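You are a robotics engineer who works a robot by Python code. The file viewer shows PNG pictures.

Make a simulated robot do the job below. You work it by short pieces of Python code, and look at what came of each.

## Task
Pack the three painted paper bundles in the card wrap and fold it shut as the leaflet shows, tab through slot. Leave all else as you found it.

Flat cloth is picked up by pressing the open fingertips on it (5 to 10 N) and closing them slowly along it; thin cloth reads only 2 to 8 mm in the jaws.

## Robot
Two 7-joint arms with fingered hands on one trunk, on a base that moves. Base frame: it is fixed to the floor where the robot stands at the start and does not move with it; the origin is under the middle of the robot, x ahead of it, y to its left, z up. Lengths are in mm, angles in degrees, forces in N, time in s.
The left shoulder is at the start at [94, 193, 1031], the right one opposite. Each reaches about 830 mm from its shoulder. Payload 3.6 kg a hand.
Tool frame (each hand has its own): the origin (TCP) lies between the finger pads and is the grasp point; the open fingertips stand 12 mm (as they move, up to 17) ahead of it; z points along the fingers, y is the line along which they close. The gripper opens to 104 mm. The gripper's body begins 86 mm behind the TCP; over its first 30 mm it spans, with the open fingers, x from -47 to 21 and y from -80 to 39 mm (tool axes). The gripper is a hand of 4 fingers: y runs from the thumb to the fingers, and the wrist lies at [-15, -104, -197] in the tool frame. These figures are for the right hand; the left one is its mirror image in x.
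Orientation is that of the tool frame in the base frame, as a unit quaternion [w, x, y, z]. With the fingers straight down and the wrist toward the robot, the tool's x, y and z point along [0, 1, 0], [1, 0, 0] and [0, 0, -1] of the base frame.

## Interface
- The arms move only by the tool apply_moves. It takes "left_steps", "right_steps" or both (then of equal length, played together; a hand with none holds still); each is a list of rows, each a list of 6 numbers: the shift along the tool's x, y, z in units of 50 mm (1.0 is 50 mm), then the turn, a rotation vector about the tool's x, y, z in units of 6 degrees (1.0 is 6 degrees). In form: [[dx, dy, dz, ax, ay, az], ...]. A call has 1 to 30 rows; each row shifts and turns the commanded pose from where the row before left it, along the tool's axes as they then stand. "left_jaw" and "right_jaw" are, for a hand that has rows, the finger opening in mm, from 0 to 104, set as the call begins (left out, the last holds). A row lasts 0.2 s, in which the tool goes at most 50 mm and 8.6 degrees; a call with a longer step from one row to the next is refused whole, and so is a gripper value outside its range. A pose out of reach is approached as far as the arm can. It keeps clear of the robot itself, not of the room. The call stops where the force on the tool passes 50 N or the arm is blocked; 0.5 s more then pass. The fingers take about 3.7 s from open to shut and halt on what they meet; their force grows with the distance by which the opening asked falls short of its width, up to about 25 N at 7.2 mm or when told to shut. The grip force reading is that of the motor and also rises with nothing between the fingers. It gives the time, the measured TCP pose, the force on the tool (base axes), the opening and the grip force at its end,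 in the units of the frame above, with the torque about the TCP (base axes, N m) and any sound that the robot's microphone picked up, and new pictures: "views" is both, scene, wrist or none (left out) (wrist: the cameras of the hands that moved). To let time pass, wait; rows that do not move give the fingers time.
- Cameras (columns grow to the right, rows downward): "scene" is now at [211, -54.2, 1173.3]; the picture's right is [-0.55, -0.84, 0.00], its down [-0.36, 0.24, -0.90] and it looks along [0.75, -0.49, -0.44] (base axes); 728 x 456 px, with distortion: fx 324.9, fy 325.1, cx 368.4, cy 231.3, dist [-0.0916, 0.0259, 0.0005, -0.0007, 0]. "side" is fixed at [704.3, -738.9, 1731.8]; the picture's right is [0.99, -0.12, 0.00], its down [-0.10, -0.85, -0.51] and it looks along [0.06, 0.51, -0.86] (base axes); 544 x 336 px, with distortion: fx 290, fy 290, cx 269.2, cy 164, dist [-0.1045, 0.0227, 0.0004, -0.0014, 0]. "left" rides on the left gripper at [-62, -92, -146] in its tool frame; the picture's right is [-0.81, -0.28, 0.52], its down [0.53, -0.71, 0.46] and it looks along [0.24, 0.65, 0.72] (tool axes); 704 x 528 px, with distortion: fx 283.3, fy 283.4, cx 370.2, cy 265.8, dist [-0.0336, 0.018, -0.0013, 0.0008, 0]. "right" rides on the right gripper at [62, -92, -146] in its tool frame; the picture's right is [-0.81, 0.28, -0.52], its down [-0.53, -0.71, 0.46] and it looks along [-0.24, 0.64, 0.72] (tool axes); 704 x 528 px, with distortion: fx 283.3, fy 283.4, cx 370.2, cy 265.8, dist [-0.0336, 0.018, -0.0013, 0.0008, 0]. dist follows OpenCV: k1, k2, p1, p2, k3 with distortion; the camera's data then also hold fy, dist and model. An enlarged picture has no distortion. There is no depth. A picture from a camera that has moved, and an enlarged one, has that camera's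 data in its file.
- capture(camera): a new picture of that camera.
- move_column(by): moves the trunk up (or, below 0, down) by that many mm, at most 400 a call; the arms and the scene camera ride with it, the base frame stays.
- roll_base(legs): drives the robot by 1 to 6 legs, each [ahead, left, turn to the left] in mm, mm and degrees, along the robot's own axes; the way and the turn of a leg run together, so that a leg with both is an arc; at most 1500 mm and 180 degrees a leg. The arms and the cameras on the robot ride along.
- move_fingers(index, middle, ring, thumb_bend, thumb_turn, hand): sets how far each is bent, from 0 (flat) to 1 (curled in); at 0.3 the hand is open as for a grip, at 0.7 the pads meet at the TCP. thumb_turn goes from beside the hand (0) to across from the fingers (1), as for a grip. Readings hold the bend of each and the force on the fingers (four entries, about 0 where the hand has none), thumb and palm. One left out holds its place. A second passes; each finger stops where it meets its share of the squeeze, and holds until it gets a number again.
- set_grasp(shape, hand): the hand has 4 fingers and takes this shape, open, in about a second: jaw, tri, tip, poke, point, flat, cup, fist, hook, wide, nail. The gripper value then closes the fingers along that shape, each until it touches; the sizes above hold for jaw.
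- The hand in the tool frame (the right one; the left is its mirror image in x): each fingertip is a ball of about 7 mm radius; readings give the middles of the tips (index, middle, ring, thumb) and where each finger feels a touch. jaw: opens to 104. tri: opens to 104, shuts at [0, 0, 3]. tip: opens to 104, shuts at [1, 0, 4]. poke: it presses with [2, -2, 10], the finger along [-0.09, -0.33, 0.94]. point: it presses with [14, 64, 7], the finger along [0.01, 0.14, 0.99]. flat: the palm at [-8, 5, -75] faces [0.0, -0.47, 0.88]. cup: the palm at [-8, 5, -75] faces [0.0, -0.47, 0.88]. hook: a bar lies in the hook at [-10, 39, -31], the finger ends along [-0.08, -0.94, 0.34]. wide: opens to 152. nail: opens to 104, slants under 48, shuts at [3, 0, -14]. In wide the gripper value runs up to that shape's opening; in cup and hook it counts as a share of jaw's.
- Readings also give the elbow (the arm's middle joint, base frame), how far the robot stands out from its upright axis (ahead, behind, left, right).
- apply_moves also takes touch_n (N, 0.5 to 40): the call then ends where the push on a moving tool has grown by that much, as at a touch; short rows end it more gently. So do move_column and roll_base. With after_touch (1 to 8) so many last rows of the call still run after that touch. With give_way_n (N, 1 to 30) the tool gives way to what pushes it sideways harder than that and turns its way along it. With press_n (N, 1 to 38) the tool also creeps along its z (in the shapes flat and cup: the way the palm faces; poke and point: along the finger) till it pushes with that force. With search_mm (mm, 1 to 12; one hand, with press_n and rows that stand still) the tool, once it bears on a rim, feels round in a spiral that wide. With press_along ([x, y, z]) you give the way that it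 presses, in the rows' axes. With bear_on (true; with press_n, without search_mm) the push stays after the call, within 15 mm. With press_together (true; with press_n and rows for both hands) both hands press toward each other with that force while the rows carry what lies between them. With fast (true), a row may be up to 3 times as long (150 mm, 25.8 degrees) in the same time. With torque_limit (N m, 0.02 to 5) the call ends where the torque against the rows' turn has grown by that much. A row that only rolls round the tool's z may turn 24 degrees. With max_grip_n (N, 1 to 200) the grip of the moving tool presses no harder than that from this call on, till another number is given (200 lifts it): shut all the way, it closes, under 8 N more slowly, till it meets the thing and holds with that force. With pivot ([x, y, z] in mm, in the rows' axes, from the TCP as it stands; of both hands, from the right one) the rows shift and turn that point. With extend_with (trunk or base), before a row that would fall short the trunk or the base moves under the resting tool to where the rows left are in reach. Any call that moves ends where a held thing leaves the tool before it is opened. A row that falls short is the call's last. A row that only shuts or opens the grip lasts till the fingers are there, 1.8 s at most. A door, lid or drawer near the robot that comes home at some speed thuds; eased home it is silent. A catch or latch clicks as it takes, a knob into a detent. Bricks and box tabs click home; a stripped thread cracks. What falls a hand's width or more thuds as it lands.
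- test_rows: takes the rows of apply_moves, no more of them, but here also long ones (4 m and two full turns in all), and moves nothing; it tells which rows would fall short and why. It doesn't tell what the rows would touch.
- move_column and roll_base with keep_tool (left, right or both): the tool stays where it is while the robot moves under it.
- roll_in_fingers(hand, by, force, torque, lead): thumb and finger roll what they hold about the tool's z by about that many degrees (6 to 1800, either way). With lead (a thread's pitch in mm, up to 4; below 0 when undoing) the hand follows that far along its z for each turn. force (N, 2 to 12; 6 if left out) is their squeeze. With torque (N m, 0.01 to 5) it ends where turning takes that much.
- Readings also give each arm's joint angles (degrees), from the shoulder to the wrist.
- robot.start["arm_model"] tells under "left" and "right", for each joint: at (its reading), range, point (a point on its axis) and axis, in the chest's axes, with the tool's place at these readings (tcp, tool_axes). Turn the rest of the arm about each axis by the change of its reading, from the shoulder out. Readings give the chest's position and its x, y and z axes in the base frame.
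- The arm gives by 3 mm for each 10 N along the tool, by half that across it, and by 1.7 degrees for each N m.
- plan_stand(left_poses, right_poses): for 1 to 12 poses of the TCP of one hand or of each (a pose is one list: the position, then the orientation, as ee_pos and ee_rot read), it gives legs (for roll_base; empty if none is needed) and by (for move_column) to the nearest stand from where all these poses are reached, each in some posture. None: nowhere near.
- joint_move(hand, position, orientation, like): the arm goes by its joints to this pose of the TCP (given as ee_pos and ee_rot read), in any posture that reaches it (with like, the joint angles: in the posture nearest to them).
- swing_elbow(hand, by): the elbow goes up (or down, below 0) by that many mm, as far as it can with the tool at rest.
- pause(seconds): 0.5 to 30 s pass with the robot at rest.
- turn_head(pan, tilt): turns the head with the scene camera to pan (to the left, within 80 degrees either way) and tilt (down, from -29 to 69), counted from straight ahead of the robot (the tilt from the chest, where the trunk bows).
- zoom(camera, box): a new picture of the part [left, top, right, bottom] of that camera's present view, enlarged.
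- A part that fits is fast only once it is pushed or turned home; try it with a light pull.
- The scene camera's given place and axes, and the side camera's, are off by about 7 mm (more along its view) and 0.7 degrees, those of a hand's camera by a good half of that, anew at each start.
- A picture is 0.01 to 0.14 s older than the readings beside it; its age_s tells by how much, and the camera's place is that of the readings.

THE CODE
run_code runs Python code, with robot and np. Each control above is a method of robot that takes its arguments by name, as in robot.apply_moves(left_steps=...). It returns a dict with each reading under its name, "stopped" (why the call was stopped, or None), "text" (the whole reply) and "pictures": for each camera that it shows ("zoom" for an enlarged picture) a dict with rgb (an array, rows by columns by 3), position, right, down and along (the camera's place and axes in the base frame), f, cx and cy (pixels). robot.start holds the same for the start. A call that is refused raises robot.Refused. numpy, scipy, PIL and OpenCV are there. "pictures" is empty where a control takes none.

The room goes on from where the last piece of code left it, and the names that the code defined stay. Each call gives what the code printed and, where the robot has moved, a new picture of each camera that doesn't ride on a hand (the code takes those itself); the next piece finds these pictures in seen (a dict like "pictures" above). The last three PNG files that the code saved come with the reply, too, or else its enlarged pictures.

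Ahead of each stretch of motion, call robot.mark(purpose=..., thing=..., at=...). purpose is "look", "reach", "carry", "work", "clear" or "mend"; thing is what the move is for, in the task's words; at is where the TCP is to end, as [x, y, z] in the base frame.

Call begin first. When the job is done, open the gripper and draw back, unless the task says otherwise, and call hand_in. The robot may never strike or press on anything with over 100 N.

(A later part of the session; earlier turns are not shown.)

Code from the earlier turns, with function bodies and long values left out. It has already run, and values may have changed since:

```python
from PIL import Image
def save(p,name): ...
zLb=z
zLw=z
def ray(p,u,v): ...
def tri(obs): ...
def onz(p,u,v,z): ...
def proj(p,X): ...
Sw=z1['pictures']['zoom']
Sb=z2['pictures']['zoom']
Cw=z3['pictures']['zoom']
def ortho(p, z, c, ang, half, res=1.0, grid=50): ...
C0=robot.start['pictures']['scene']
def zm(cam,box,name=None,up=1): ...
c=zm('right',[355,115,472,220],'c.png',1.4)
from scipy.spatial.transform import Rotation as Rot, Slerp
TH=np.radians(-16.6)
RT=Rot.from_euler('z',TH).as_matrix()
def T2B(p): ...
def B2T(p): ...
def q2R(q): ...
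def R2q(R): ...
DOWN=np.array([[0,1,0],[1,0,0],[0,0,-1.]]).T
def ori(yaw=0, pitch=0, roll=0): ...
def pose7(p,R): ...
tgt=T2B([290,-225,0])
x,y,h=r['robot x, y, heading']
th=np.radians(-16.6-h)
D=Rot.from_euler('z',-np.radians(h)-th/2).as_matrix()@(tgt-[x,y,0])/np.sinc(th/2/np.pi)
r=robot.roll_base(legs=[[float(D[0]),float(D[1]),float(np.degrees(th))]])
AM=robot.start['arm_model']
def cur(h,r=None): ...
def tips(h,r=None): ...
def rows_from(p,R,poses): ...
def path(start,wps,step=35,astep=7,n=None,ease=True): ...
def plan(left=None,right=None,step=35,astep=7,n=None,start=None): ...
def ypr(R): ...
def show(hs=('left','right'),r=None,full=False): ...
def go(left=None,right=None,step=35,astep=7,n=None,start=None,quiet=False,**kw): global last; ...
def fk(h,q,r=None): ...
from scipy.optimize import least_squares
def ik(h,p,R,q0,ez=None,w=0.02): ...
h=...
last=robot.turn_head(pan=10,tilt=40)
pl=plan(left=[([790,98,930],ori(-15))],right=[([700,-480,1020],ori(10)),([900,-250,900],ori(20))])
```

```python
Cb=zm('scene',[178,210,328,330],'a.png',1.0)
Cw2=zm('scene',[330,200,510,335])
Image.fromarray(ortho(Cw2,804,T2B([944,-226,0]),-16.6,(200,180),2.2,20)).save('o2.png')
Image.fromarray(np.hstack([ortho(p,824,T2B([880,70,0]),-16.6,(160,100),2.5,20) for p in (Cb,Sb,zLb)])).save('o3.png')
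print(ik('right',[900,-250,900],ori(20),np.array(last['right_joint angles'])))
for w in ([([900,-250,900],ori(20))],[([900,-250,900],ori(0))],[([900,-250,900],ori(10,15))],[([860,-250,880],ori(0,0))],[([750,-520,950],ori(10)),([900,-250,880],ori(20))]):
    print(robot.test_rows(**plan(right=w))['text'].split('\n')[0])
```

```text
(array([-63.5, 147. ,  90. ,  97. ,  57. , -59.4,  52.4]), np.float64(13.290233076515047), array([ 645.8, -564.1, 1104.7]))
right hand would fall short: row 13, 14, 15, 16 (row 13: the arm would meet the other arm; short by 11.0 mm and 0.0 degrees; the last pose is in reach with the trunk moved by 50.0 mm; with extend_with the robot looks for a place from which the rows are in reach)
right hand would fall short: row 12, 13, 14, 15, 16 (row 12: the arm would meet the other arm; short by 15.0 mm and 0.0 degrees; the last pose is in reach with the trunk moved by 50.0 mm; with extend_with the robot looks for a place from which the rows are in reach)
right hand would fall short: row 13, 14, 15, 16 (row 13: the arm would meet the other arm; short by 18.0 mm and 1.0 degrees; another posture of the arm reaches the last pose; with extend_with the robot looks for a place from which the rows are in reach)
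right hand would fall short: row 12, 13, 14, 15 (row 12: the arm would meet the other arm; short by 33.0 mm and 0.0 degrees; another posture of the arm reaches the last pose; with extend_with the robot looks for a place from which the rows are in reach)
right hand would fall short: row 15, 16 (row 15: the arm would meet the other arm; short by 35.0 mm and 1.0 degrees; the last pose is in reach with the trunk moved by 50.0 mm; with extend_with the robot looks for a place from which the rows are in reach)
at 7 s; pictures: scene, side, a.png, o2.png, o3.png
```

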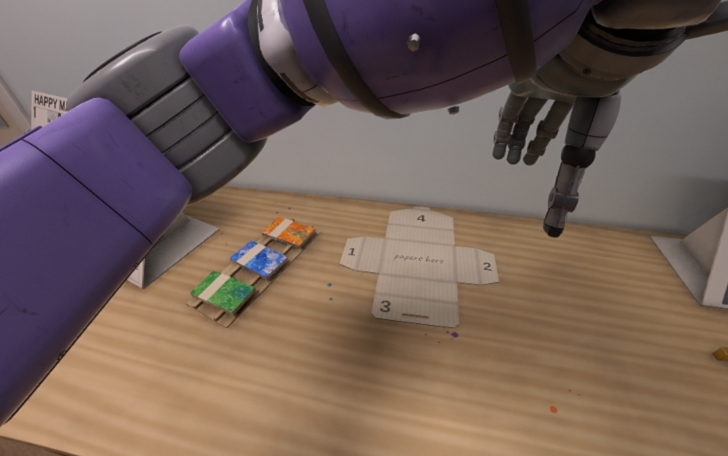

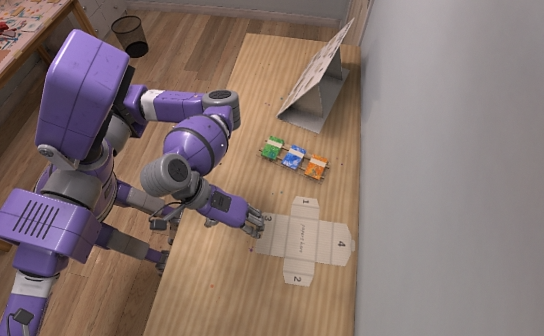

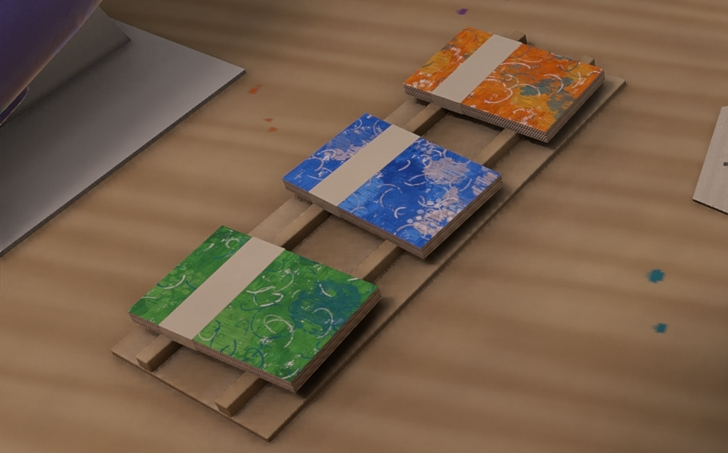

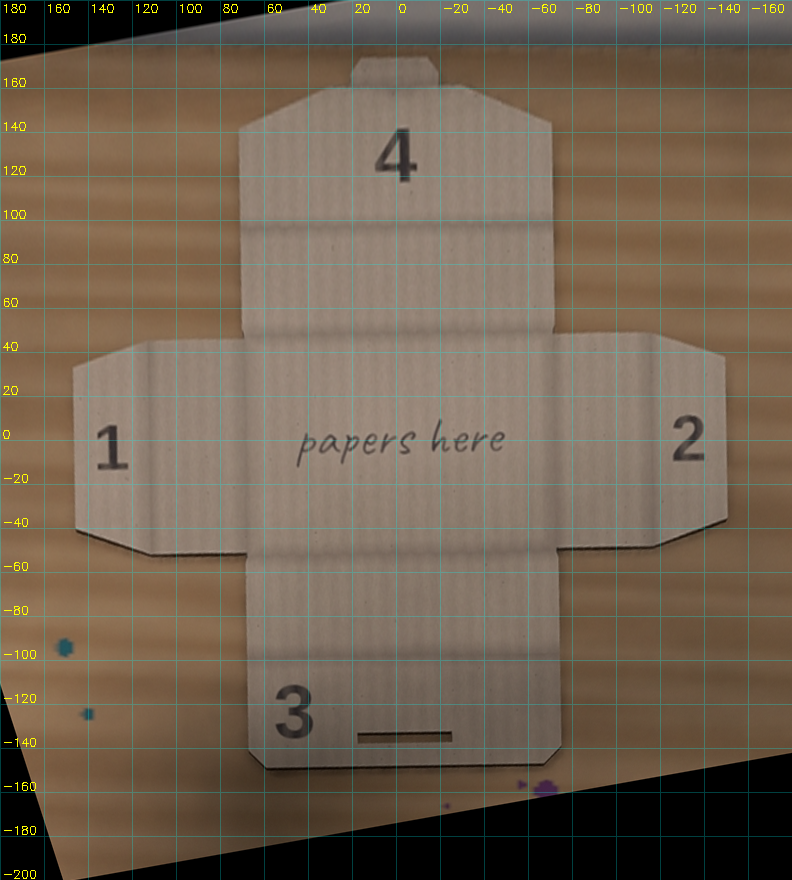

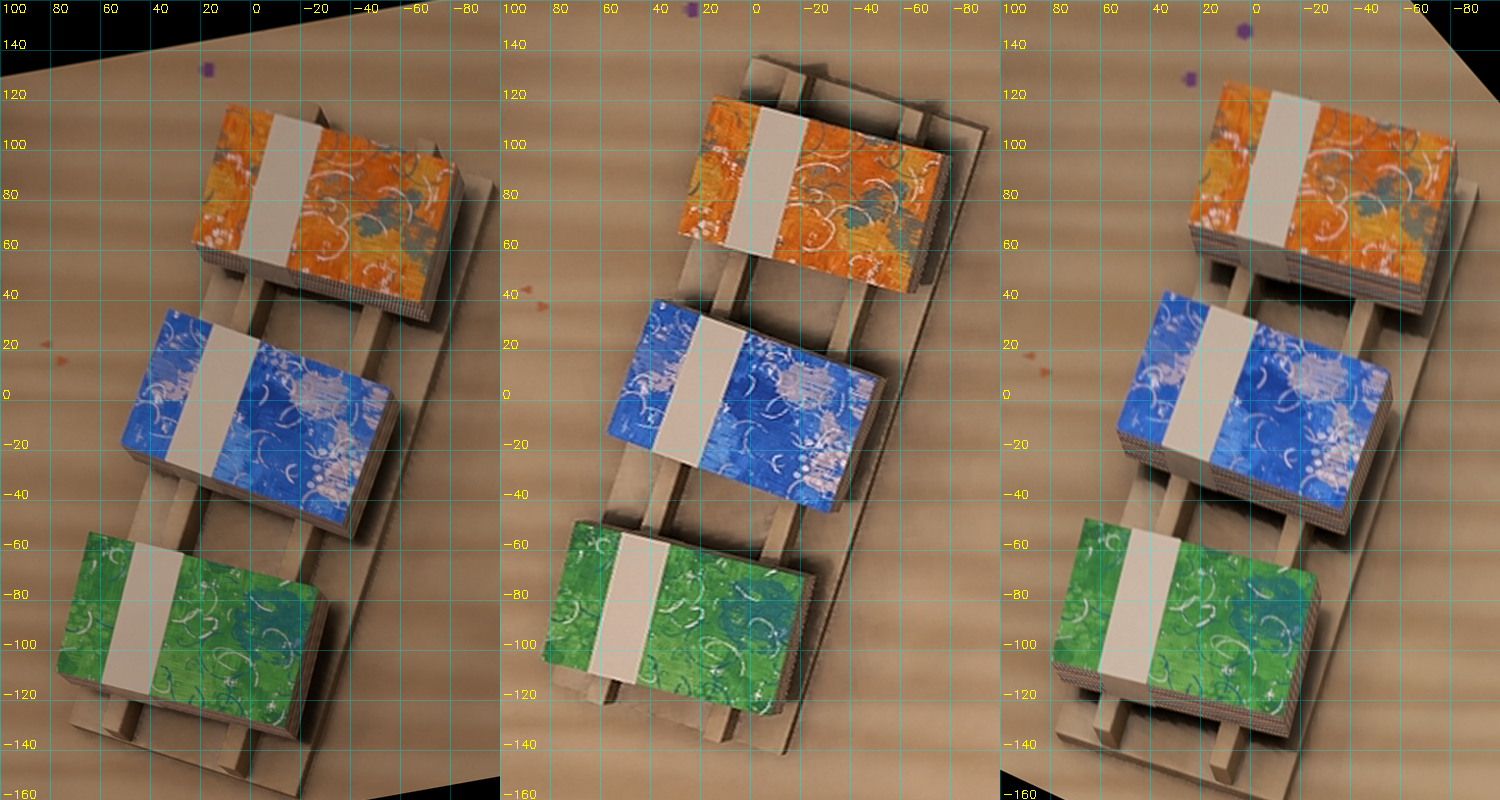

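```python
Lw=[([785,97,885],ori(-13.3))]
for Rw in ([([700,-520,920],ori(5)),([885,-226,870],ori(10))],[([650,-500,930],ori(5)),([885,-226,870],ori(10))],[([885,-226,870],ori(10))]):
    print(robot.test_rows(**plan(left=Lw,right=Rw))['text'].split('\n')[0])
    q=np.array(last['right_joint angles'])
    for p,R in path(cur('right'),Rw):
        q,e,el=ik('right',p,R,q)
    print(q,e,el)
q=np.array(last['left_joint angles'])
for p,R in path(cur('left'),Lw):
    q,e,el=ik('left',p,R,q)
print(q,e,el)
```

```text
right hand would fall short: row 16, 17 (row 16: joint 2 at its end (1 is at the shoulder); short by 17.0 mm and 0.0 degrees; another posture of the arm reaches the last pose; with extend_with the robot looks for a place from which the rows are in reach)
[-66.  147.   86.8 102.6  46.8 -60.5  70.6] 31.08656368269388 [ 644.3 -564.2 1090.9]
right hand would fall short: row 3, 4, 5, 6, 7 (row 3: joint 4 at its end (1 is at the shoulder); short by 5.0 mm and 0.0 degrees; another posture of the arm reaches the last pose; with extend_with the robot looks for a place from which the rows are in reach)
[ 82.2  12.7 -47.7  94.8  23.4 -90.7  39.9] 0.0017881138063991539 [ 622.1 -466.6  948.3]
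right hand would fall short: row 15, 16 (row 15: joint 1, 2 at its end (1 is at the shoulder); short by 20.0 mm and 0.0 degrees; another posture of the arm reaches the last pose; with extend_with the robot looks for a place from which the rows are in reach)
[-66.  147.   86.8 102.6  46.8 -60.5  70.6] 31.086563699533677 [ 644.3 -564.2 1090.9]
[ 88.   82.3 -62.8 117.1  68.2 -52.7  26.2] 0.0036535767148589233 [ 432.2  272.  1101.1]
at 7 s; pictures: scene, side
```

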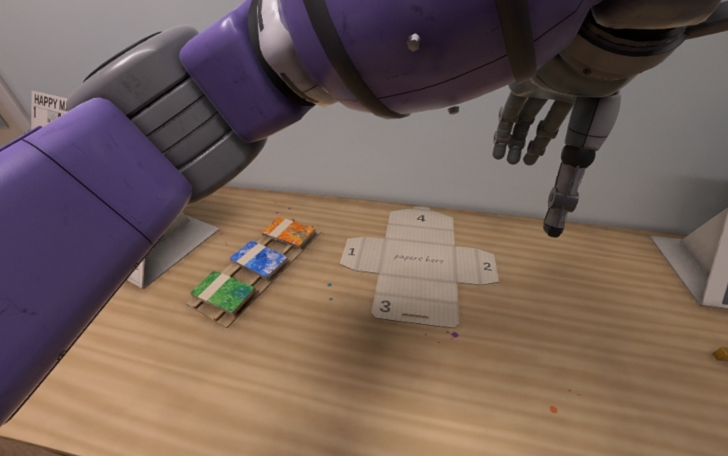

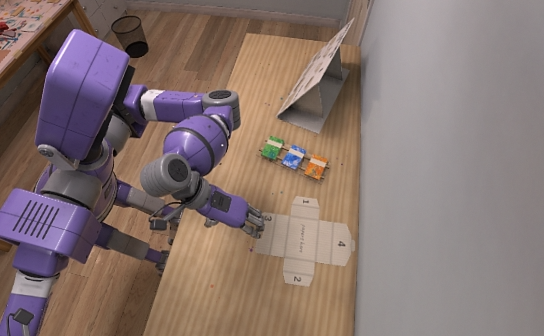

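```python
def mark(purpose,thing,p): robot.mark(purpose=purpose,thing=thing,at=[float(x) for x in T2B(p)])
def jm(h,p,R,like=None):
    global last
    kw={} if like is None else {'like':[float(x) for x in like]}
    last=robot.joint_move(hand=h,position=[float(x) for x in T2B(p)],orientation=[float(x) for x in R2q(RT@R)],**kw);show([h])
def cap(cam,name=None):
    p=robot.capture(camera=cam)['pictures'][cam]
    if name: save(p,name)
    return p
mark('reach','green paper bundle',[790,97,824])
go(left=Lw,left_jaw=76,step=40)
Lg=cap('left','a.png')
q,e,el=ik('right',[885,-226,850],ori(10),np.array([85,30,-55,95,35,-80,45.]),ez=1000);print(q,e,el)
mark('reach','card wrap',[885,-226,815])
jm('right',[885,-226,850],ori(10),q)
Rg=cap('right','b.png')
```

```text
t 9.4 stopped: None ["left joints allow a turn about the tool's z of: [190.0, -140.0]"]
  left p [785.1  95.4 884. ] ypr [-13.1   0.1  -0.1] F [ 0.3 -0.6 -0.6] w 75.1 g 0.2 ff [0.1, 0.0, 0.1, 0.0, 0.0, 0.0] elbow [ 435.7  271.1 1112.9]
    tips [[826.7, 79.0, 880.7], [831.0, 96.1, 880.7], [836.2, 111.6, 884.2], [740.3, 104.6, 880.6]] q [101.9, 82.7, -78.4, 117.2, 68.2, -50.6, 27.8]
    left joints allow a turn about the tool's z of [190.0, -140.0]
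[ 93.8  21.2 -68.1  93.9  35.  -80.1  54.6] 0.003042988957784554 [ 641.3 -505.7  999.7]
t 13.5 stopped: None []
  right p [ 885.7 -226.8  851.3] ypr [10.  -0.1  0.1] F [-0.4 -0.  -0.8] w 104.0 g 0.0 ff [0.0, 0.0, 0.1, 0.1, 0.0, 0.1] elbow [ 638.3 -503.   992.5]
    tips [[941.7, -210.3, 848.1], [946.2, -227.2, 847.1], [948.4, -243.9, 851.2], [828.4, -236.9, 849.6]] q [92.4, 20.6, -65.9, 93.9, 33.9, -81.2, 53.2]
at 14 s; pictures: scene, side, a.png, b.png
```

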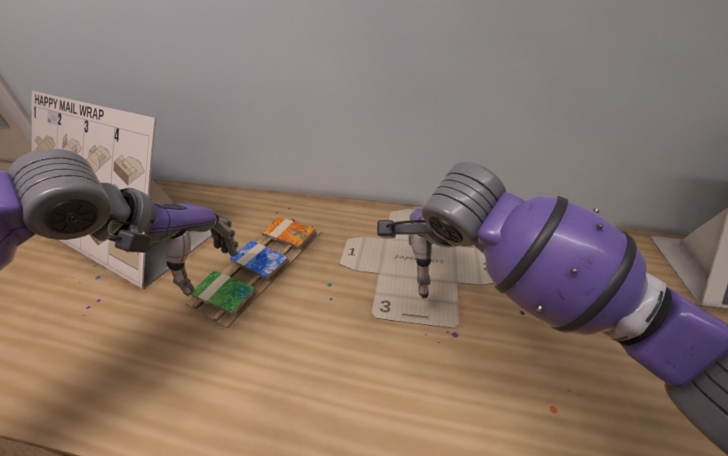

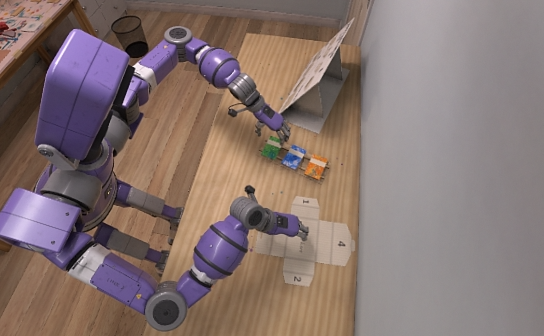

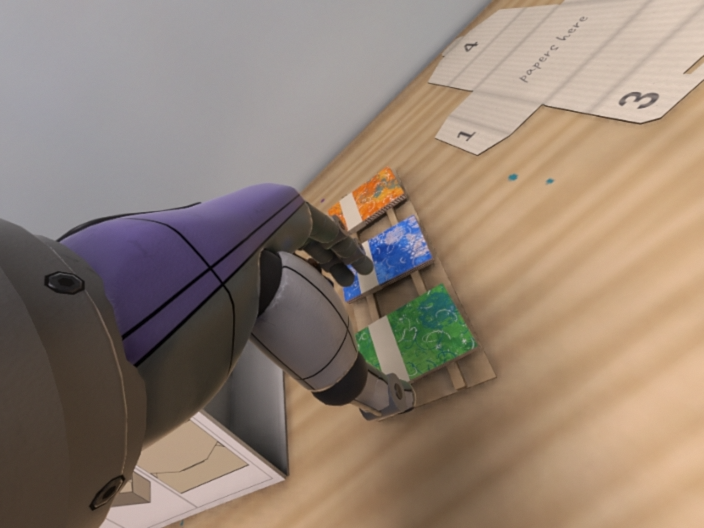

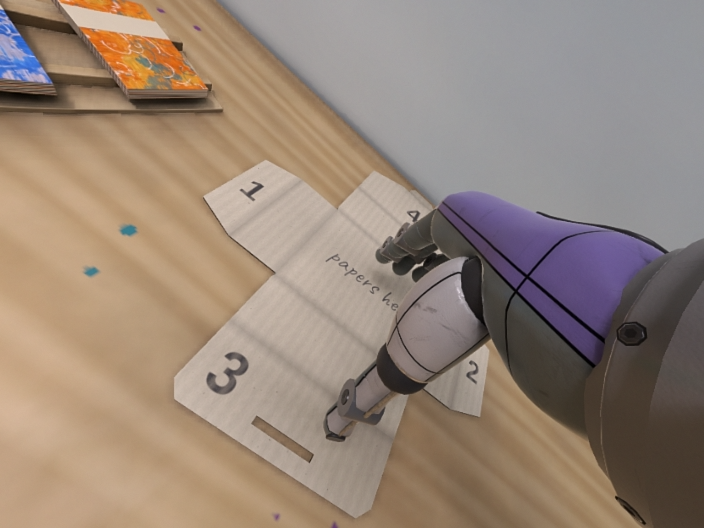

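```python
go(right=[([885,-226,822],ori(10,1))],step=20,quiet=True)
go(right=[([885,-226,802],ori(10,1))],step=2,touch_n=2.5)
print(last['text'])
a=zm('right',[280,370,397,458],'a.png')
b=zm('left',[560,0,704,130],'b.png')
```

```text
t 16.3 stopped: stopped in row 7 (right hand): the force on the tool changed by as much as was asked; the commanded pose now lies on the row's line, as far along as the tool got ["right joints allow a turn about the tool's z of: [100.0, -110.0]", "stopped in row 7 (right hand): the force on the tool changed by as much as was asked; the commanded pose now lies on the row's line, as far along as the tool got"]
  right p [ 886.1 -225.8  812.5] ypr [10.   1.1 -0. ] F [-0.4  0.1  0.6] w 103.9 g 0.1 ff [0.1, 0.3, 0.0, 0.0, 0.4, 0.1] elbow [ 628.2 -501.1  972.7]
    tips [[942.2, -209.2, 810.5], [946.7, -226.1, 809.5], [948.8, -242.9, 813.6], [827.4, -236.5, 810.0]] q [88.4, 20.6, -67.4, 92.4, 29.0, -76.5, 54.1]
    right_touch [None, None, None, [-0.3, -60.1, 9.1]]
    right joints allow a turn about the tool's z of [100.0, -110.0]
time_s: 16.3
left_ee_pos: [780.6, -134.0, 884.2]
left_ee_rot: [0.001, 0.865, 0.502, 0.001]
left_contact_force: [-0.2, 0.0, -0.5]
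left_ft_torque: [0.01, 0.0, 0.03]
left_grip_width: 75.1
left_grasp_force: 0.1
left_shape: jaw
left_bend: [0.41, 0.41, 0.41, 0.42, 0.99]
left_finger forces: [0.0, 0.0, 0.1, 0.0, 0.0, 0.1]
left_fingertips: [[-6.5, 44.3, 3.4], [11.2, 44.5, 3.4], [27.4, 46.1, -0.1], [-1.2, -45.7, 3.3]]
left_joint angles: [102.1, 82.7, -78.3, 117.4, 68.1, -50.9, 28.1]
left_elbow: [495.9, 135.6, 1112.8]
right_ee_pos: [784.7, -469.5, 812.5]
right_ee_rot: [0.007, 0.747, 0.665, 0.006]
right_contact_force: [-0.4, 0.2, 0.6]
right_ft_torque: [0.05, 0.02, -0.02]
right_grip_width: 103.9
right_grasp_force: 0.1
right_shape: jaw
right_bend: [0.3, 0.3, 0.3, 0.3, 0.97]
right_finger forces: [0.1, 0.3, 0.0, 0.0, 0.4, 0.1]
right_fingertips: [[6.6, 58.0, 3.1], [-10.8, 59.5, 4.1], [-27.7, 58.8, 0.0], [-0.4, -59.7, 1.4]]
right_touch: [-, -, -, [-0.3, -60.1, 9.1]]
right_joint angles: [88.4, 20.6, -67.4, 92.4, 29.0, -76.5, 54.1]
right_elbow: [458.9, -659.7, 972.7]
right joints allow a turn about the tool's z of: [100.0, -110.0]
trunk travel left (down, up): [-360.0, 177.0]
robot x, y, heading: [214.2, -300.8, -16.6]
stands out: [671.0, 271.0, 564.0, 348.0]
chest position: [273.1, -316.8, 1137.6]
chest axes: [[0.8211, -0.244, -0.516], [0.2849, 0.9586, 0.0], [0.4946, -0.147, 0.8566]]
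head pan, tilt: [10.0, 40.0]
stopped in row 7 (right hand): the force on the tool changed by as much as was asked; the commanded pose now lies on the row's line, as far along as the tool got
at 16 s; pictures: scene, side, a.png, b.png
```

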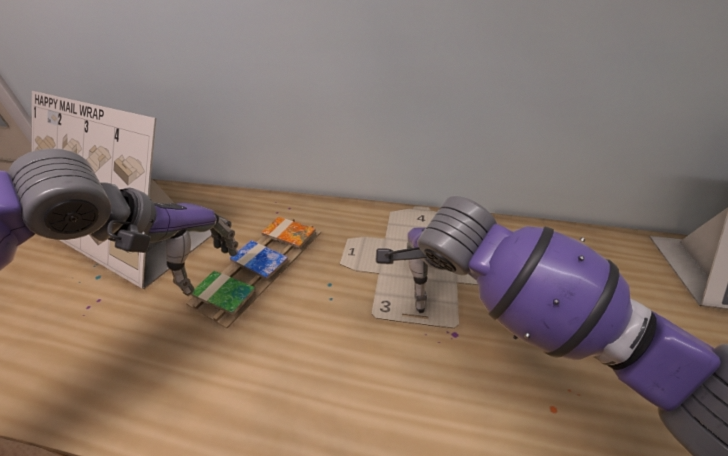

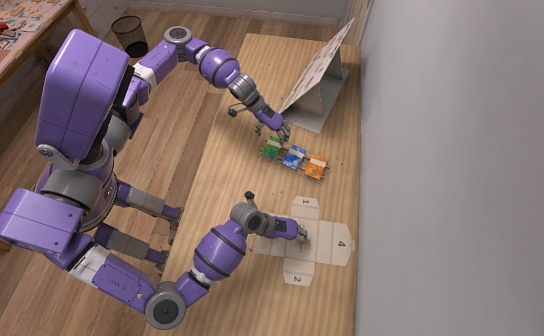

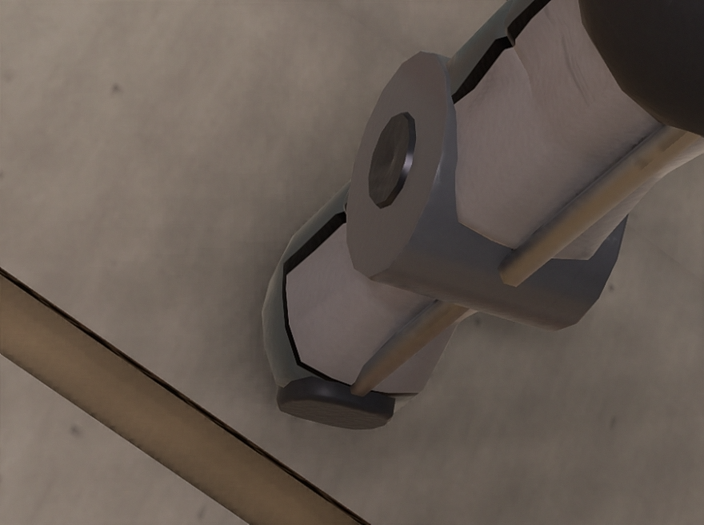

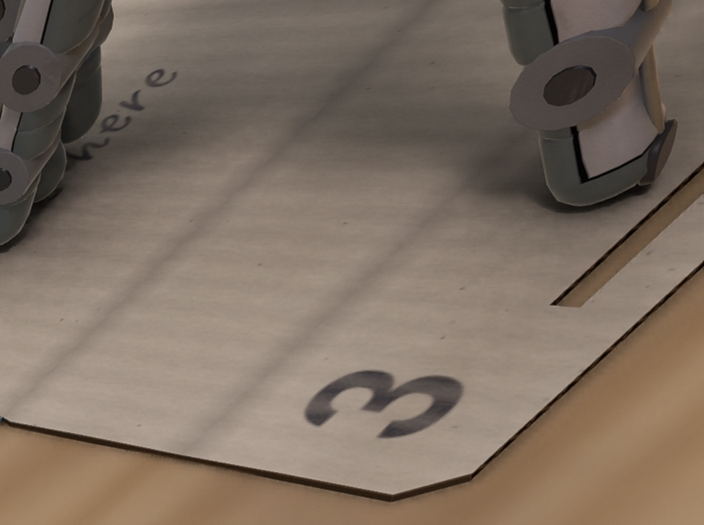

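```python
mark('work','card wrap',[732,-226,812])
p,R=cur('right')
go(right=[([732,-226,p[2]],R)],step=12,press_n=5,press_along=[float(x) for x in R.T@[0,0,-1]])
Rg2=cap('right','a.png')
Lg2=cap('left','b.png')
```

```text
t 19.4 stopped: None ["right joints allow a turn about the tool's z of: [90.0, -240.0]"]
  right p [ 731.4 -225.1  812.1] ypr [10.   1.7  0. ] F [ 1.6 -0.5  5.9] w 100.7 g 0.1 ff [0.1, 4.2, 0.0, 0.1, 1.4, 0.1] elbow [ 583.2 -534.8  932.9]
    tips [[787.5, -208.6, 810.7], [791.9, -227.0, 809.1], [794.1, -242.3, 813.8], [673.1, -235.6, 808.6]] q [76.8, 27.1, -70.6, 126.0, 17.7, -96.1, 68.1]
    right_touch [None, [-8.5, 62.9, 12.0], None, [0.7, -60.2, 8.8]]
    right joints allow a turn about the tool's z of [90.0, -240.0]
at 19 s; pictures: scene, side, a.png, b.png
```

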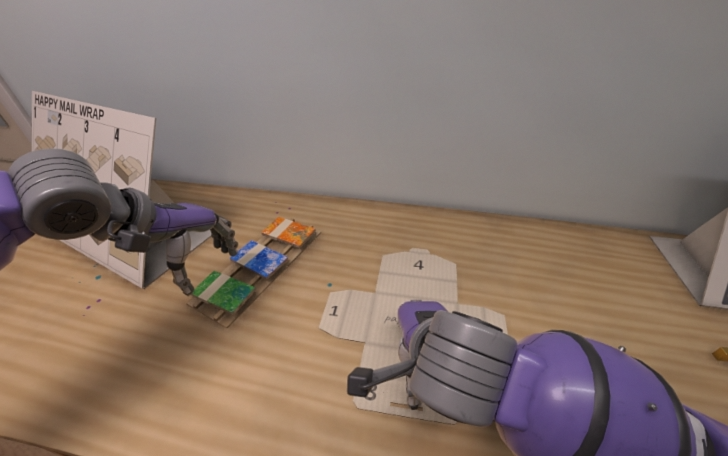

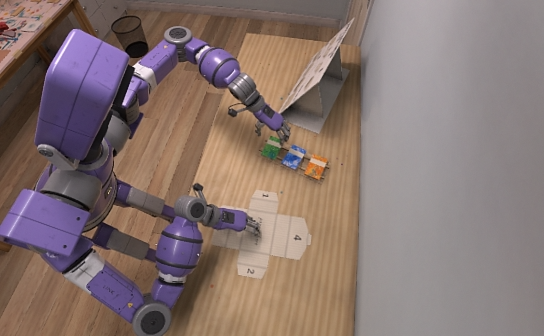

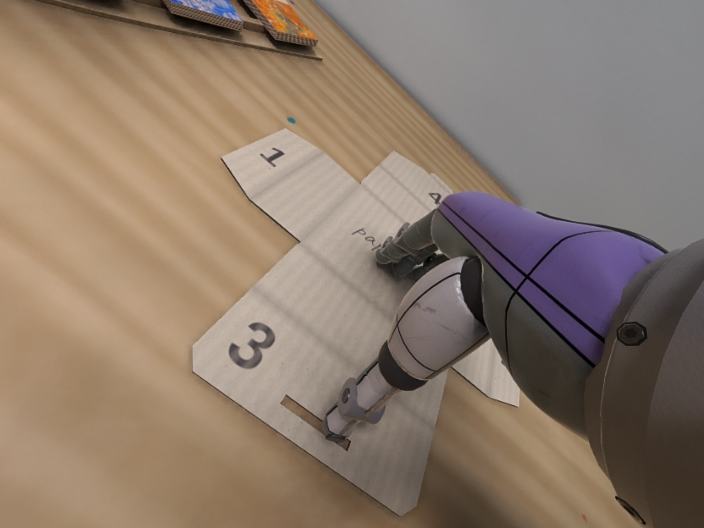

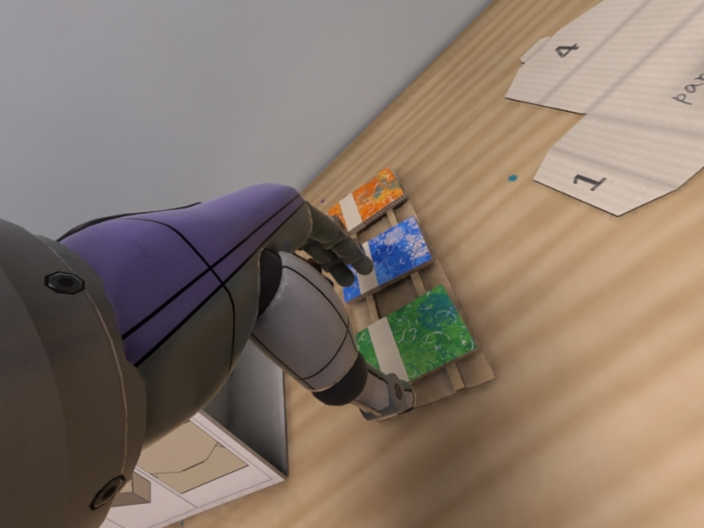

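```python
Lb2=zm('left',[340,270,500,400],'a.png')
Lb3=zm('left',[320,160,460,300],'b.png')
Image.fromarray(np.vstack([np.hstack([ortho(p,802.4,T2B([920,-200,0]),-16.6,(150,150),1.6,20) for p in (Cw2,Rg,Lg)]),np.hstack([ortho(p,802.4,T2B([770,-200,0]),-16.6,(150,150),1.6,20) for p in (seen['scene'],Rg2,Lg2)])])).save('o3.png')
```

```text
at 19 s; pictures: a.png, b.png, o3.png
```

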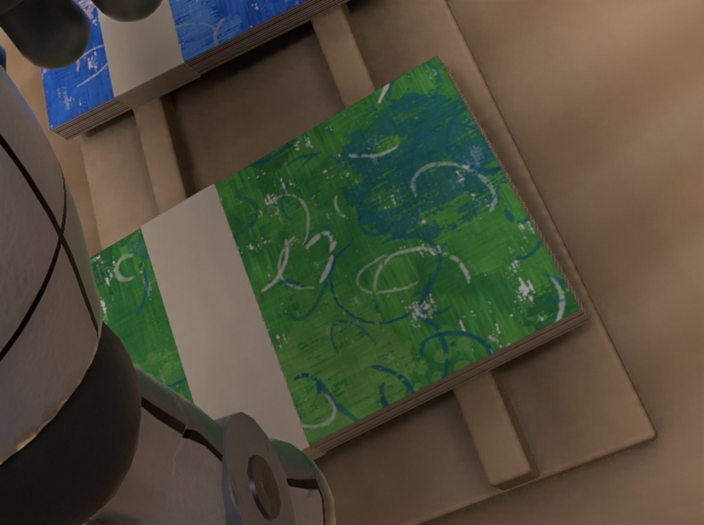

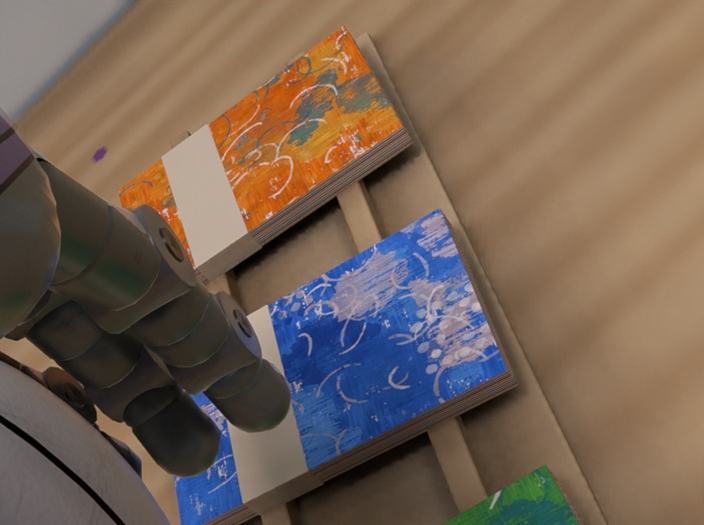

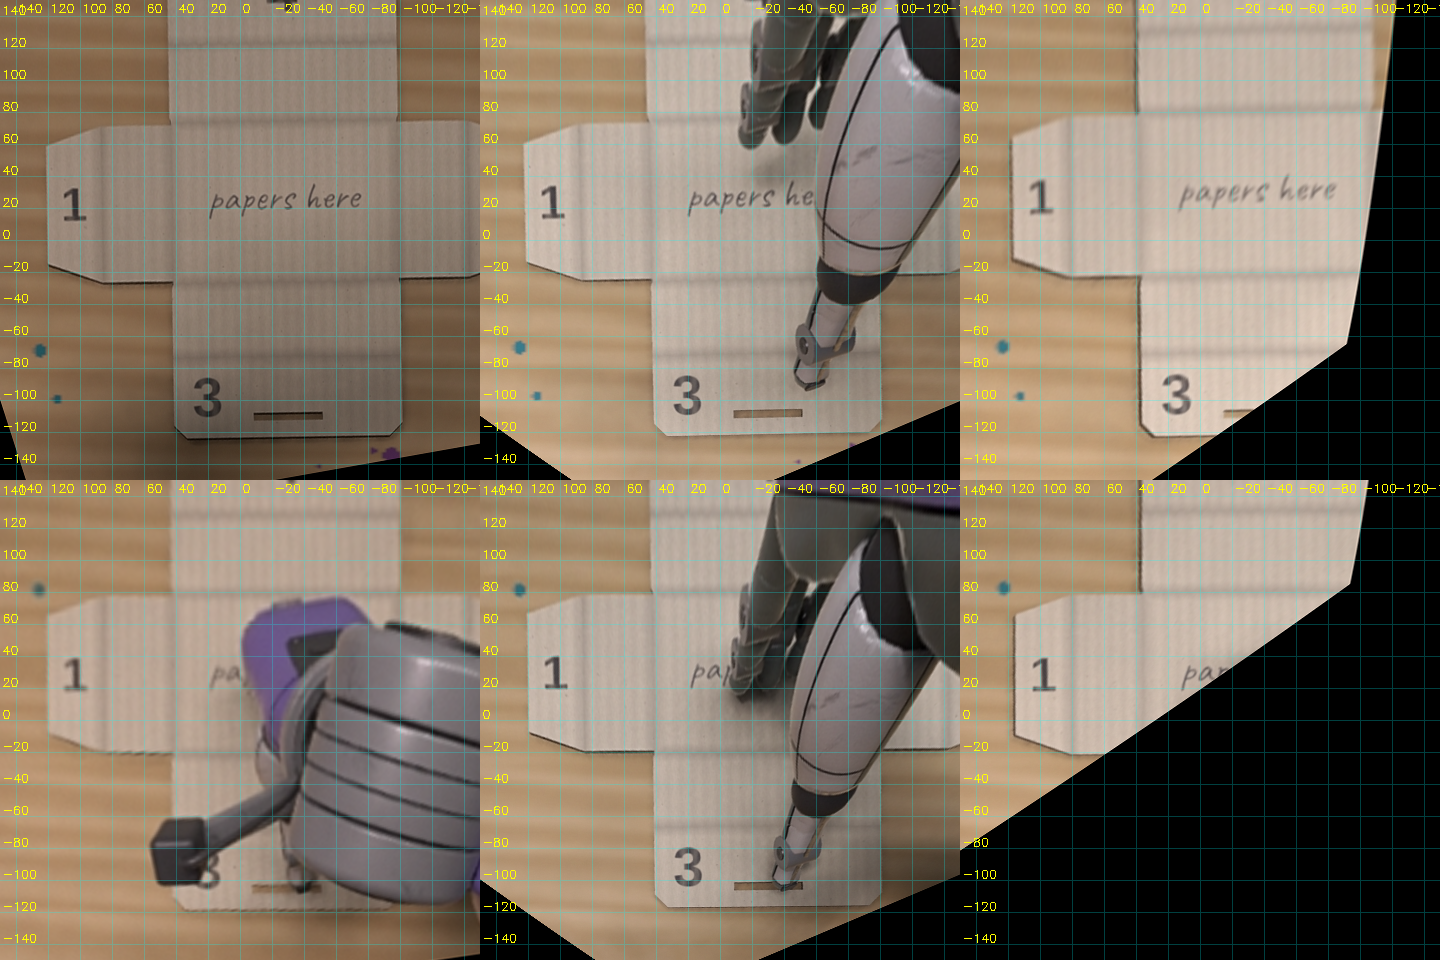

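```python
OBS=[]
def add(cam,p,d,s=1.0,sig=1.0):
    for k,(u,v) in d.items(): OBS.append((cam,p,k,u/s,v/s,sig))
o2={'bNL':(246,553),'bNR':(557,547),'bFL':(243,337),'bFR':(554,333),'1N':(76,529),'1F':(73,367),'4L':(239,127),'3A':(248,750),'3B':(266,767),'3C':(544,763),'3D':(561,745),'2N':(727,518),'2F':(725,357)}
add('scene',Cw2,{k:proj(Cw2,T2B([944+200-v/2.2,-226+180-u/2.2,804]))[0] for k,(u,v) in o2.items()})
add('right',Rg,{'bNL':(275,273),'bFL':(338,208),'1N':(204,196),'1F':(266,159),'4L':(375,171),'3A':(174,378),'3B':(174,399),'3C':(356,518),'3D':(373,509),'2N':(481,416)})
add('left',Lg,{'bNL':(543,104),'bFL':(472,91),'1N':(477,154),'1F':(435,138),'4L':(428,82),'3A':(641,123),'3B':(661,118)})
add('right',c,{'bNL':(324,252),'bFL':(444,179),'1N':(175,66),'1F':(275,25),'4L':(537,120),'3A':(192,331),'3B':(197,359),'3C':(499,673),'3D':(528,680),'bNR':(626,565),'bFR':(714,463)},1.4)
add('side',Sw,{'bNL':(229,97),'bNR':(214,208),'bFL':(306,108),'bFR':(296,222),'1N':(245,42),'1F':(300,51),'4L':(380,119)})
add('scene',Cw,{'bNL':(262,274),'bNR':(531,235),'bFL':(213,191),'bFR':(459,159),'1N':(98,285),'1F':(73,220),'4L':(175,126)})
add('left',zLw,{'bNL':(208,279),'bNR':(527,107),'bFL':(148,202),'bFR':(421,41),'1N':(59,343),'1F':(30,285),'4L':(105,146),'3A':(273,365),'3B':(298,366),'3C':(641,203),'3D':(651,184)})
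def bd(n,l): return {n+k:x for k,x in zip(('NL','NR','FR','FL'),l)}
add('scene',Cb,{**bd('G',[(128,312),(291,382),(380,287),(221,225)]),**bd('B',[(283,179),(421,249),(502,175),(364,112)]),**bd('O',[(403,84),(547,133),(604,70),(466,27)])})
add('side',Sb,{**bd('G',[(155,76),(110,162),(175,189),(220,98)]),**bd('B',[(261,117),(207,203),(271,234),(325,146)]),**bd('O',[(357,161),(315,255),(388,281),(425,186)])})
add('left',zLb,{**bd('G',[(202,441),(385,394),(397,295),(221,348)]),**bd('B',[(240,292),(411,249),(433,160),(267,209)]),**bd('O',[(279,171),(445,108),(455,33),(297,100)])})
add('left',Lb2,{'GFR':(438,56),'GNR':(581,309)})
add('left',Lb3,{'BFR':(440,209),'BNR':(507,371),'OFR':(344,26),'ONR':(403,127),'OFL':(120,190)})
CAMS=['scene','side','left','right']
def corr(p,x):
    A=np.array([p['right'],p['down'],p['along']]).T
    U,_,V=np.linalg.svd(A);A=U@V
    q=dict(p);q['position']=np.array(p['position'])+A@x[:3]
    B=A@Rot.from_rotvec(x[3:],degrees=True).as_matrix();q['right'],q['down'],q['along']=B.T
    return q
def solve():
    names=sorted({o[2] for o in OBS})
    X0=np.array([onz(*[(o[1],o[3],o[4]) for o in OBS if o[2]==n][0],822 if n[0] in 'GBO' else 802.4) for n in names])
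    def f(x):
        C=x[:24].reshape(4,6);X=x[24:].reshape(-1,3);e=[];cc={}
        for cam,p,k,u,v,s in OBS:
            if id(p) not in cc: cc[id(p)]=corr(p,C[CAMS.index(cam)])
            e+=list((proj(cc[id(p)],X[names.index(k)])[0]-[u,v])/np.hypot(0.8*s,p['f']*0.001))
        e+=list((C/np.array([[5,5,8,.5,.5,.5]]*2+[[3,3,5,.35,.35,.35]]*2)).ravel())
        e+=[(X[i,2]-802.4)/0.3 for i,n in enumerate(names) if n[0] not in 'GBO']
        return np.array(e)
    s=least_squares(f,np.r_[np.zeros(24),X0.ravel()])
    print('rms',np.sqrt(np.mean(s.fun**2)),np.abs(s.fun).max())
    return dict(zip(CAMS,s.x[:24].reshape(4,6))),{n:B2T(X) for n,X in zip(names,s.x[24:].reshape(-1,3))}
CAL,PT=solve()
for k,v in CAL.items(): print(k,v.round(2).tolist())
for k,v in PT.items(): print(k,v)
BU={}
for n in 'GBO':
    P=np.array([PT[n+k] for k in('NL','NR','FR','FL')]);d=P[0]-P[1]+P[3]-P[2]
    BU[n]=(P.mean(0),np.degrees(np.arctan2(d[1],d[0]))-90);print(n,BU[n],np.linalg.norm(d)/2,np.linalg.norm(P[2]+P[3]-P[0]-P[1])/2)
Cbc=corr(Cb,CAL['scene'])
for dz in (7,8,9,10,11): print(dz,proj(Cbc,T2B(PT['GNR']-[0,0,dz])),proj(corr(zLb,CAL['left']),T2B(PT['GNR']-[0,0,dz])),proj(corr(Lb3,CAL['left']),T2B(PT['ONR']-[0,0,dz])))
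```

```text
rms 0.47413965662538254 2.0475181443407666
scene [-0.5, -1.78, 0.98, -0.01, -0.04, 0.11]
side [-0.17, 2.15, -12.17, -0.09, -0.08, -0.02]
left [-1.46, -1.25, 5.44, -0.21, -0.01, 0.34]
right [-2.42, -1.18, 0.78, -0.25, 0.41, 0.26]
1F [981.  -77.8 802.4]
1N [908.1 -78.9 802.5]
2F [ 985.1 -375.   802.4]
2N [ 912.1 -376.   802.4]
3A [ 806.2 -157.4  802.5]
3B [ 798.4 -165.3  802.4]
3C [ 800.1 -292.2  802.3]
3D [ 808.4 -299.9  802.4]
4L [1088.8 -153.7  802.4]
BFL [920.7 105.9 822.8]
BFR [888.9  16.5 821.5]
BNL [866.8 125.2 821.9]
BNR [834.9  36.1 821.3]
GFL [830.9 137.6 823.2]
GFR [808.9  45.5 821.7]
GNL [774.7 150.9 822.5]
GNR [752.9  59.4 822.1]
OFL [1002.2   80.7  822.4]
OFR [980.1 -10.  821.2]
ONL [947.6  96.2 822.2]
ONR [924.2   4.6 820.8]
bFL [ 995.8 -155.   802.3]
bFR [ 996.7 -296.4  802.5]
bNL [ 895.8 -156.7  802.4]
bNR [ 898.1 -298.1  802.4]
G (array([791.9,  98.3, 822.4]), np.float64(-13.391319010555833)) 94.37959922547489 57.71784653012167
B (array([877.8,  70.9, 821.8]), np.float64(-19.63605896976628)) 94.73801238212975 57.36127141671227
O (array([963.5,  42.9, 821.7]), np.float64(-14.014581061779523)) 93.94121821037916 57.2721066709324
7 [[295.5 391.3]] [[391.6 404.1]] [[413.1 142. ]]
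8 [[296.2 392.7]] [[392.5 405.5]] [[414.5 144.1]]
9 [[296.8 394. ]] [[393.5 407. ]] [[416.  146.2]]
10 [[297.4 395.4]] [[394.4 408.4]] [[417.4 148.3]]
11 [[298.1 396.8]] [[395.3 409.8]] [[418.8 150.4]]
at 19 s; pictures: none, as the robot has not moved
```

```python
def cz(cam,box,name=None,up=1): return corr(zm(cam,box,name,up),CAL[cam])
def cc(cam,name=None): return corr(cap(cam,name),CAL[cam])
def look(cam,P,size,name=None,up=1):
    # enlarged picture round table-frame point P, about size mm wide
    p=cc(cam);uv=proj(p,T2B(P))[0];d=(T2B(P)-p['position'])@p['along'];H,W=p['rgb'].shape[:2]
    w=min(W,max(W/6,size*p['f']/d));h=w*H/W
    x0=np.clip(uv[0]-w/2,0,W-w);y0=np.clip(uv[1]-h/2,0,H-h)
    return cz(cam,[x0,y0,x0+w,y0+h],name,up)
def gpose(n,z=823):
    c,yaw=BU[n];R=ori(yaw);return np.array([c[0],c[1],z])-5*R[:,0],R
p,R=cur('right')
Rw=[(p+[0,-5,30],R),([775,-410,890],ori(70,20))]
gp,gR=gpose('G')
Lw=[(gp+[0,0,22],gR)]
print(robot.test_rows(**plan(left=Lw,right=Rw))['text'].split('\n')[0])
mark('reach','green paper bundle',gp)
go(left=Lw,right=Rw)
go(left=[(gp,gR)],step=6,touch_n=3)
look('left',gp,200,'a.png');cc('right','b.png');look('scene',gp,200,'c.png');
```

```text
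every row is in reach
t 22.0 stopped: None ["left joints allow a turn about the tool's z of: [180.0, -140.0]", "right joints allow a turn about the tool's z of: [20.0, -150.0]"]
  left p [788.7  90.9 845.7] ypr [-13.1   0.2   0. ] F [-0.3 -0.1  0.3] w 75.1 g 0.2 ff [0.0, 0.1, 0.0, 0.0, 0.0, 0.0] elbow [ 443.4  271.4 1099.9]
    tips [[830.4, 74.5, 842.4], [834.6, 91.7, 842.4], [839.8, 107.1, 845.9], [743.9, 100.1, 842.3]] q [97.7, 80.7, -80.3, 115.1, 62.8, -45.9, 30.4]
    left joints allow a turn about the tool's z of [180.0, -140.0]
  right p [ 775.9 -410.3  886.9] ypr [70.  19.9  0.4] F [ 0.2 -0.   0. ] w 99.3 g 0.1 ff [0.1, 0.1, 0.0, 0.1, 0.0, 0.0] elbow [ 481.6 -701.1 1047.8]
    tips [[788.7, -355.9, 903.8], [805.2, -360.6, 902.9], [820.9, -367.8, 906.7], [757.7, -462.5, 864.1]] q [77.8, 69.6, -53.8, 106.7, 118.9, -47.7, -55.1]
    right joints allow a turn about the tool's z of [20.0, -150.0]
t 23.3 stopped: None ["left joints allow a turn about the tool's z of: [180.0, -150.0]"]
  left p [791.8  97.2 822.9] ypr [-13.7  -0.1  -0.1] F [-0.5 -0.5 -1.3] w 75.1 g 0.0 ff [0.1, 0.0, 0.0, 0.0, 0.1, 0.0] elbow [ 445.7  267.7 1090.9]
    tips [[833.4, 80.4, 819.5], [837.7, 97.5, 819.4], [843.1, 112.9, 822.9], [747.1, 106.8, 819.6]] q [95.1, 79.5, -81.3, 112.7, 61.0, -42.5, 30.1]
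    left joints allow a turn about the tool's z of [180.0, -150.0]
at 23 s; pictures: scene, side, a.png, b.png, c.png
```

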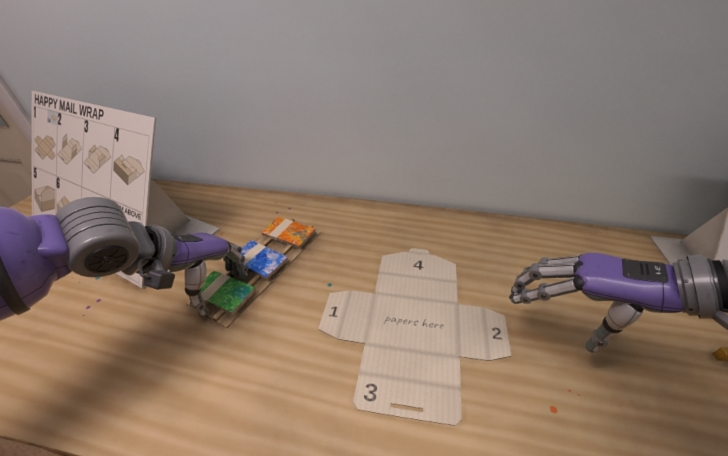

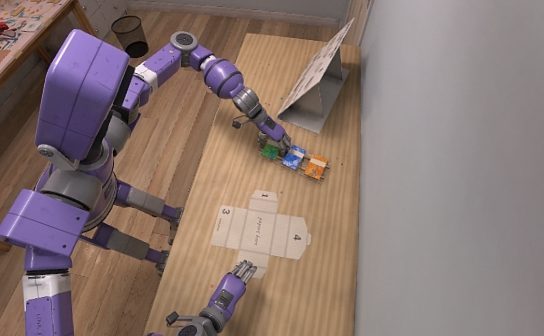

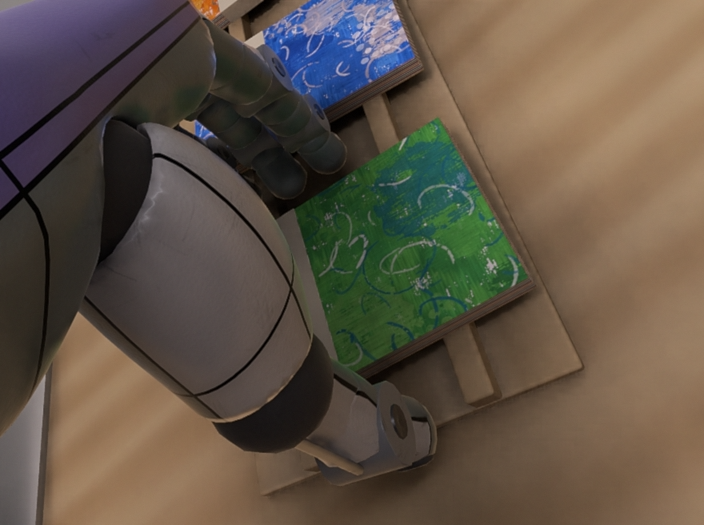

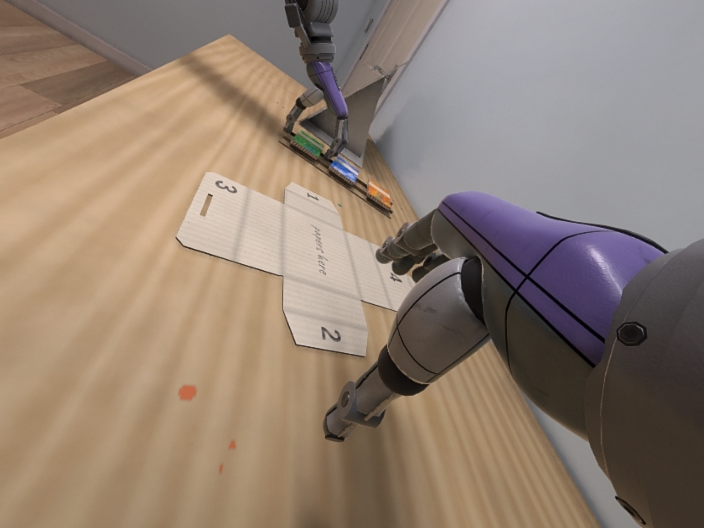

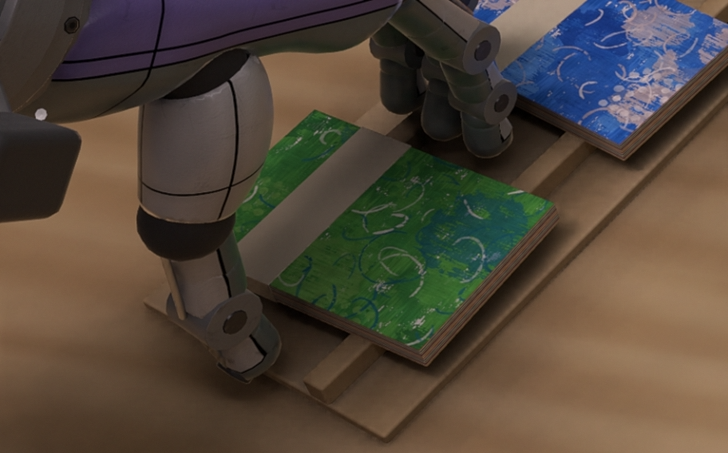

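```python
Cw3=cz('scene',[310,240,520,432])
Image.fromarray(ortho(Cw3,802.4,T2B([800,-227,0]),-16.6,(190,160),3,10)).save('o2.png')
Z=[[0]*6]
def still(h,jaw=None,n=1,**kw):
    global last
    a={h+'_steps':Z*n}
    if jaw is not None: a[h+'_jaw']=jaw
    last=robot.apply_moves(**a,**kw);show([h])
still('left',0,1,max_grip_n=8)
mark('carry','green paper bundle',[800,-232,815])
go(left=[(gp+[0,0,25],gR)],step=12)
look('scene',gp+[0,0,25],200,'c.png');
```

```text
t 25.2 stopped: None ["left joints allow a turn about the tool's z of: [180.0, -150.0]"]
  left p [791.9  97.1 823.2] ypr [-13.7  -0.1  -0.1] F [ 0.7 -0.2 -0.4] w 53.1 g 7.8 ff [3.8, 2.7, 1.1, 0.0, 7.4, 0.1] elbow [ 445.7  267.7 1090.9]
    tips [[823.6, 83.3, 819.3], [827.4, 100.4, 818.9], [831.3, 116.5, 823.3], [757.6, 104.6, 820.2]] q [95.1, 79.5, -81.3, 112.7, 60.9, -42.5, 30.1]
    left_mean force [0.1, 0.14, 0.04]
    left_touch [[-6.4, 29.0, 4.6], [10.7, 28.8, 4.1], [27.3, 27.8, 2.0], [-1.1, -29.1, 3.4]]
    left joints allow a turn about the tool's z of [180.0, -150.0]
t 26.2 stopped: None ["left joints allow a turn about the tool's z of: [180.0, -140.0]"]
  left p [790.   92.5 847.9] ypr [-13.7  -0.1  -0.1] F [ 0.7 -0.2  0.2] w 53.0 g 8.0 ff [3.9, 2.6, 0.9, 0.1, 7.4, 0.0] elbow [ 446.6  271.3 1101.2]
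    tips [[821.8, 78.7, 844.0], [825.6, 95.7, 843.6], [828.5, 111.7, 847.8], [755.7, 100.0, 844.9]] q [97.1, 80.4, -79.1, 114.9, 63.5, -46.3, 29.5]
    left_touch [[-6.1, 28.9, 5.1], [11.5, 28.3, 3.8], [28.2, 28.7, 1.9], [-0.8, -28.6, 3.1]]
    left joints allow a turn about the tool's z of [180.0, -140.0]
at 26 s; pictures: scene, side, o2.png, c.png
```

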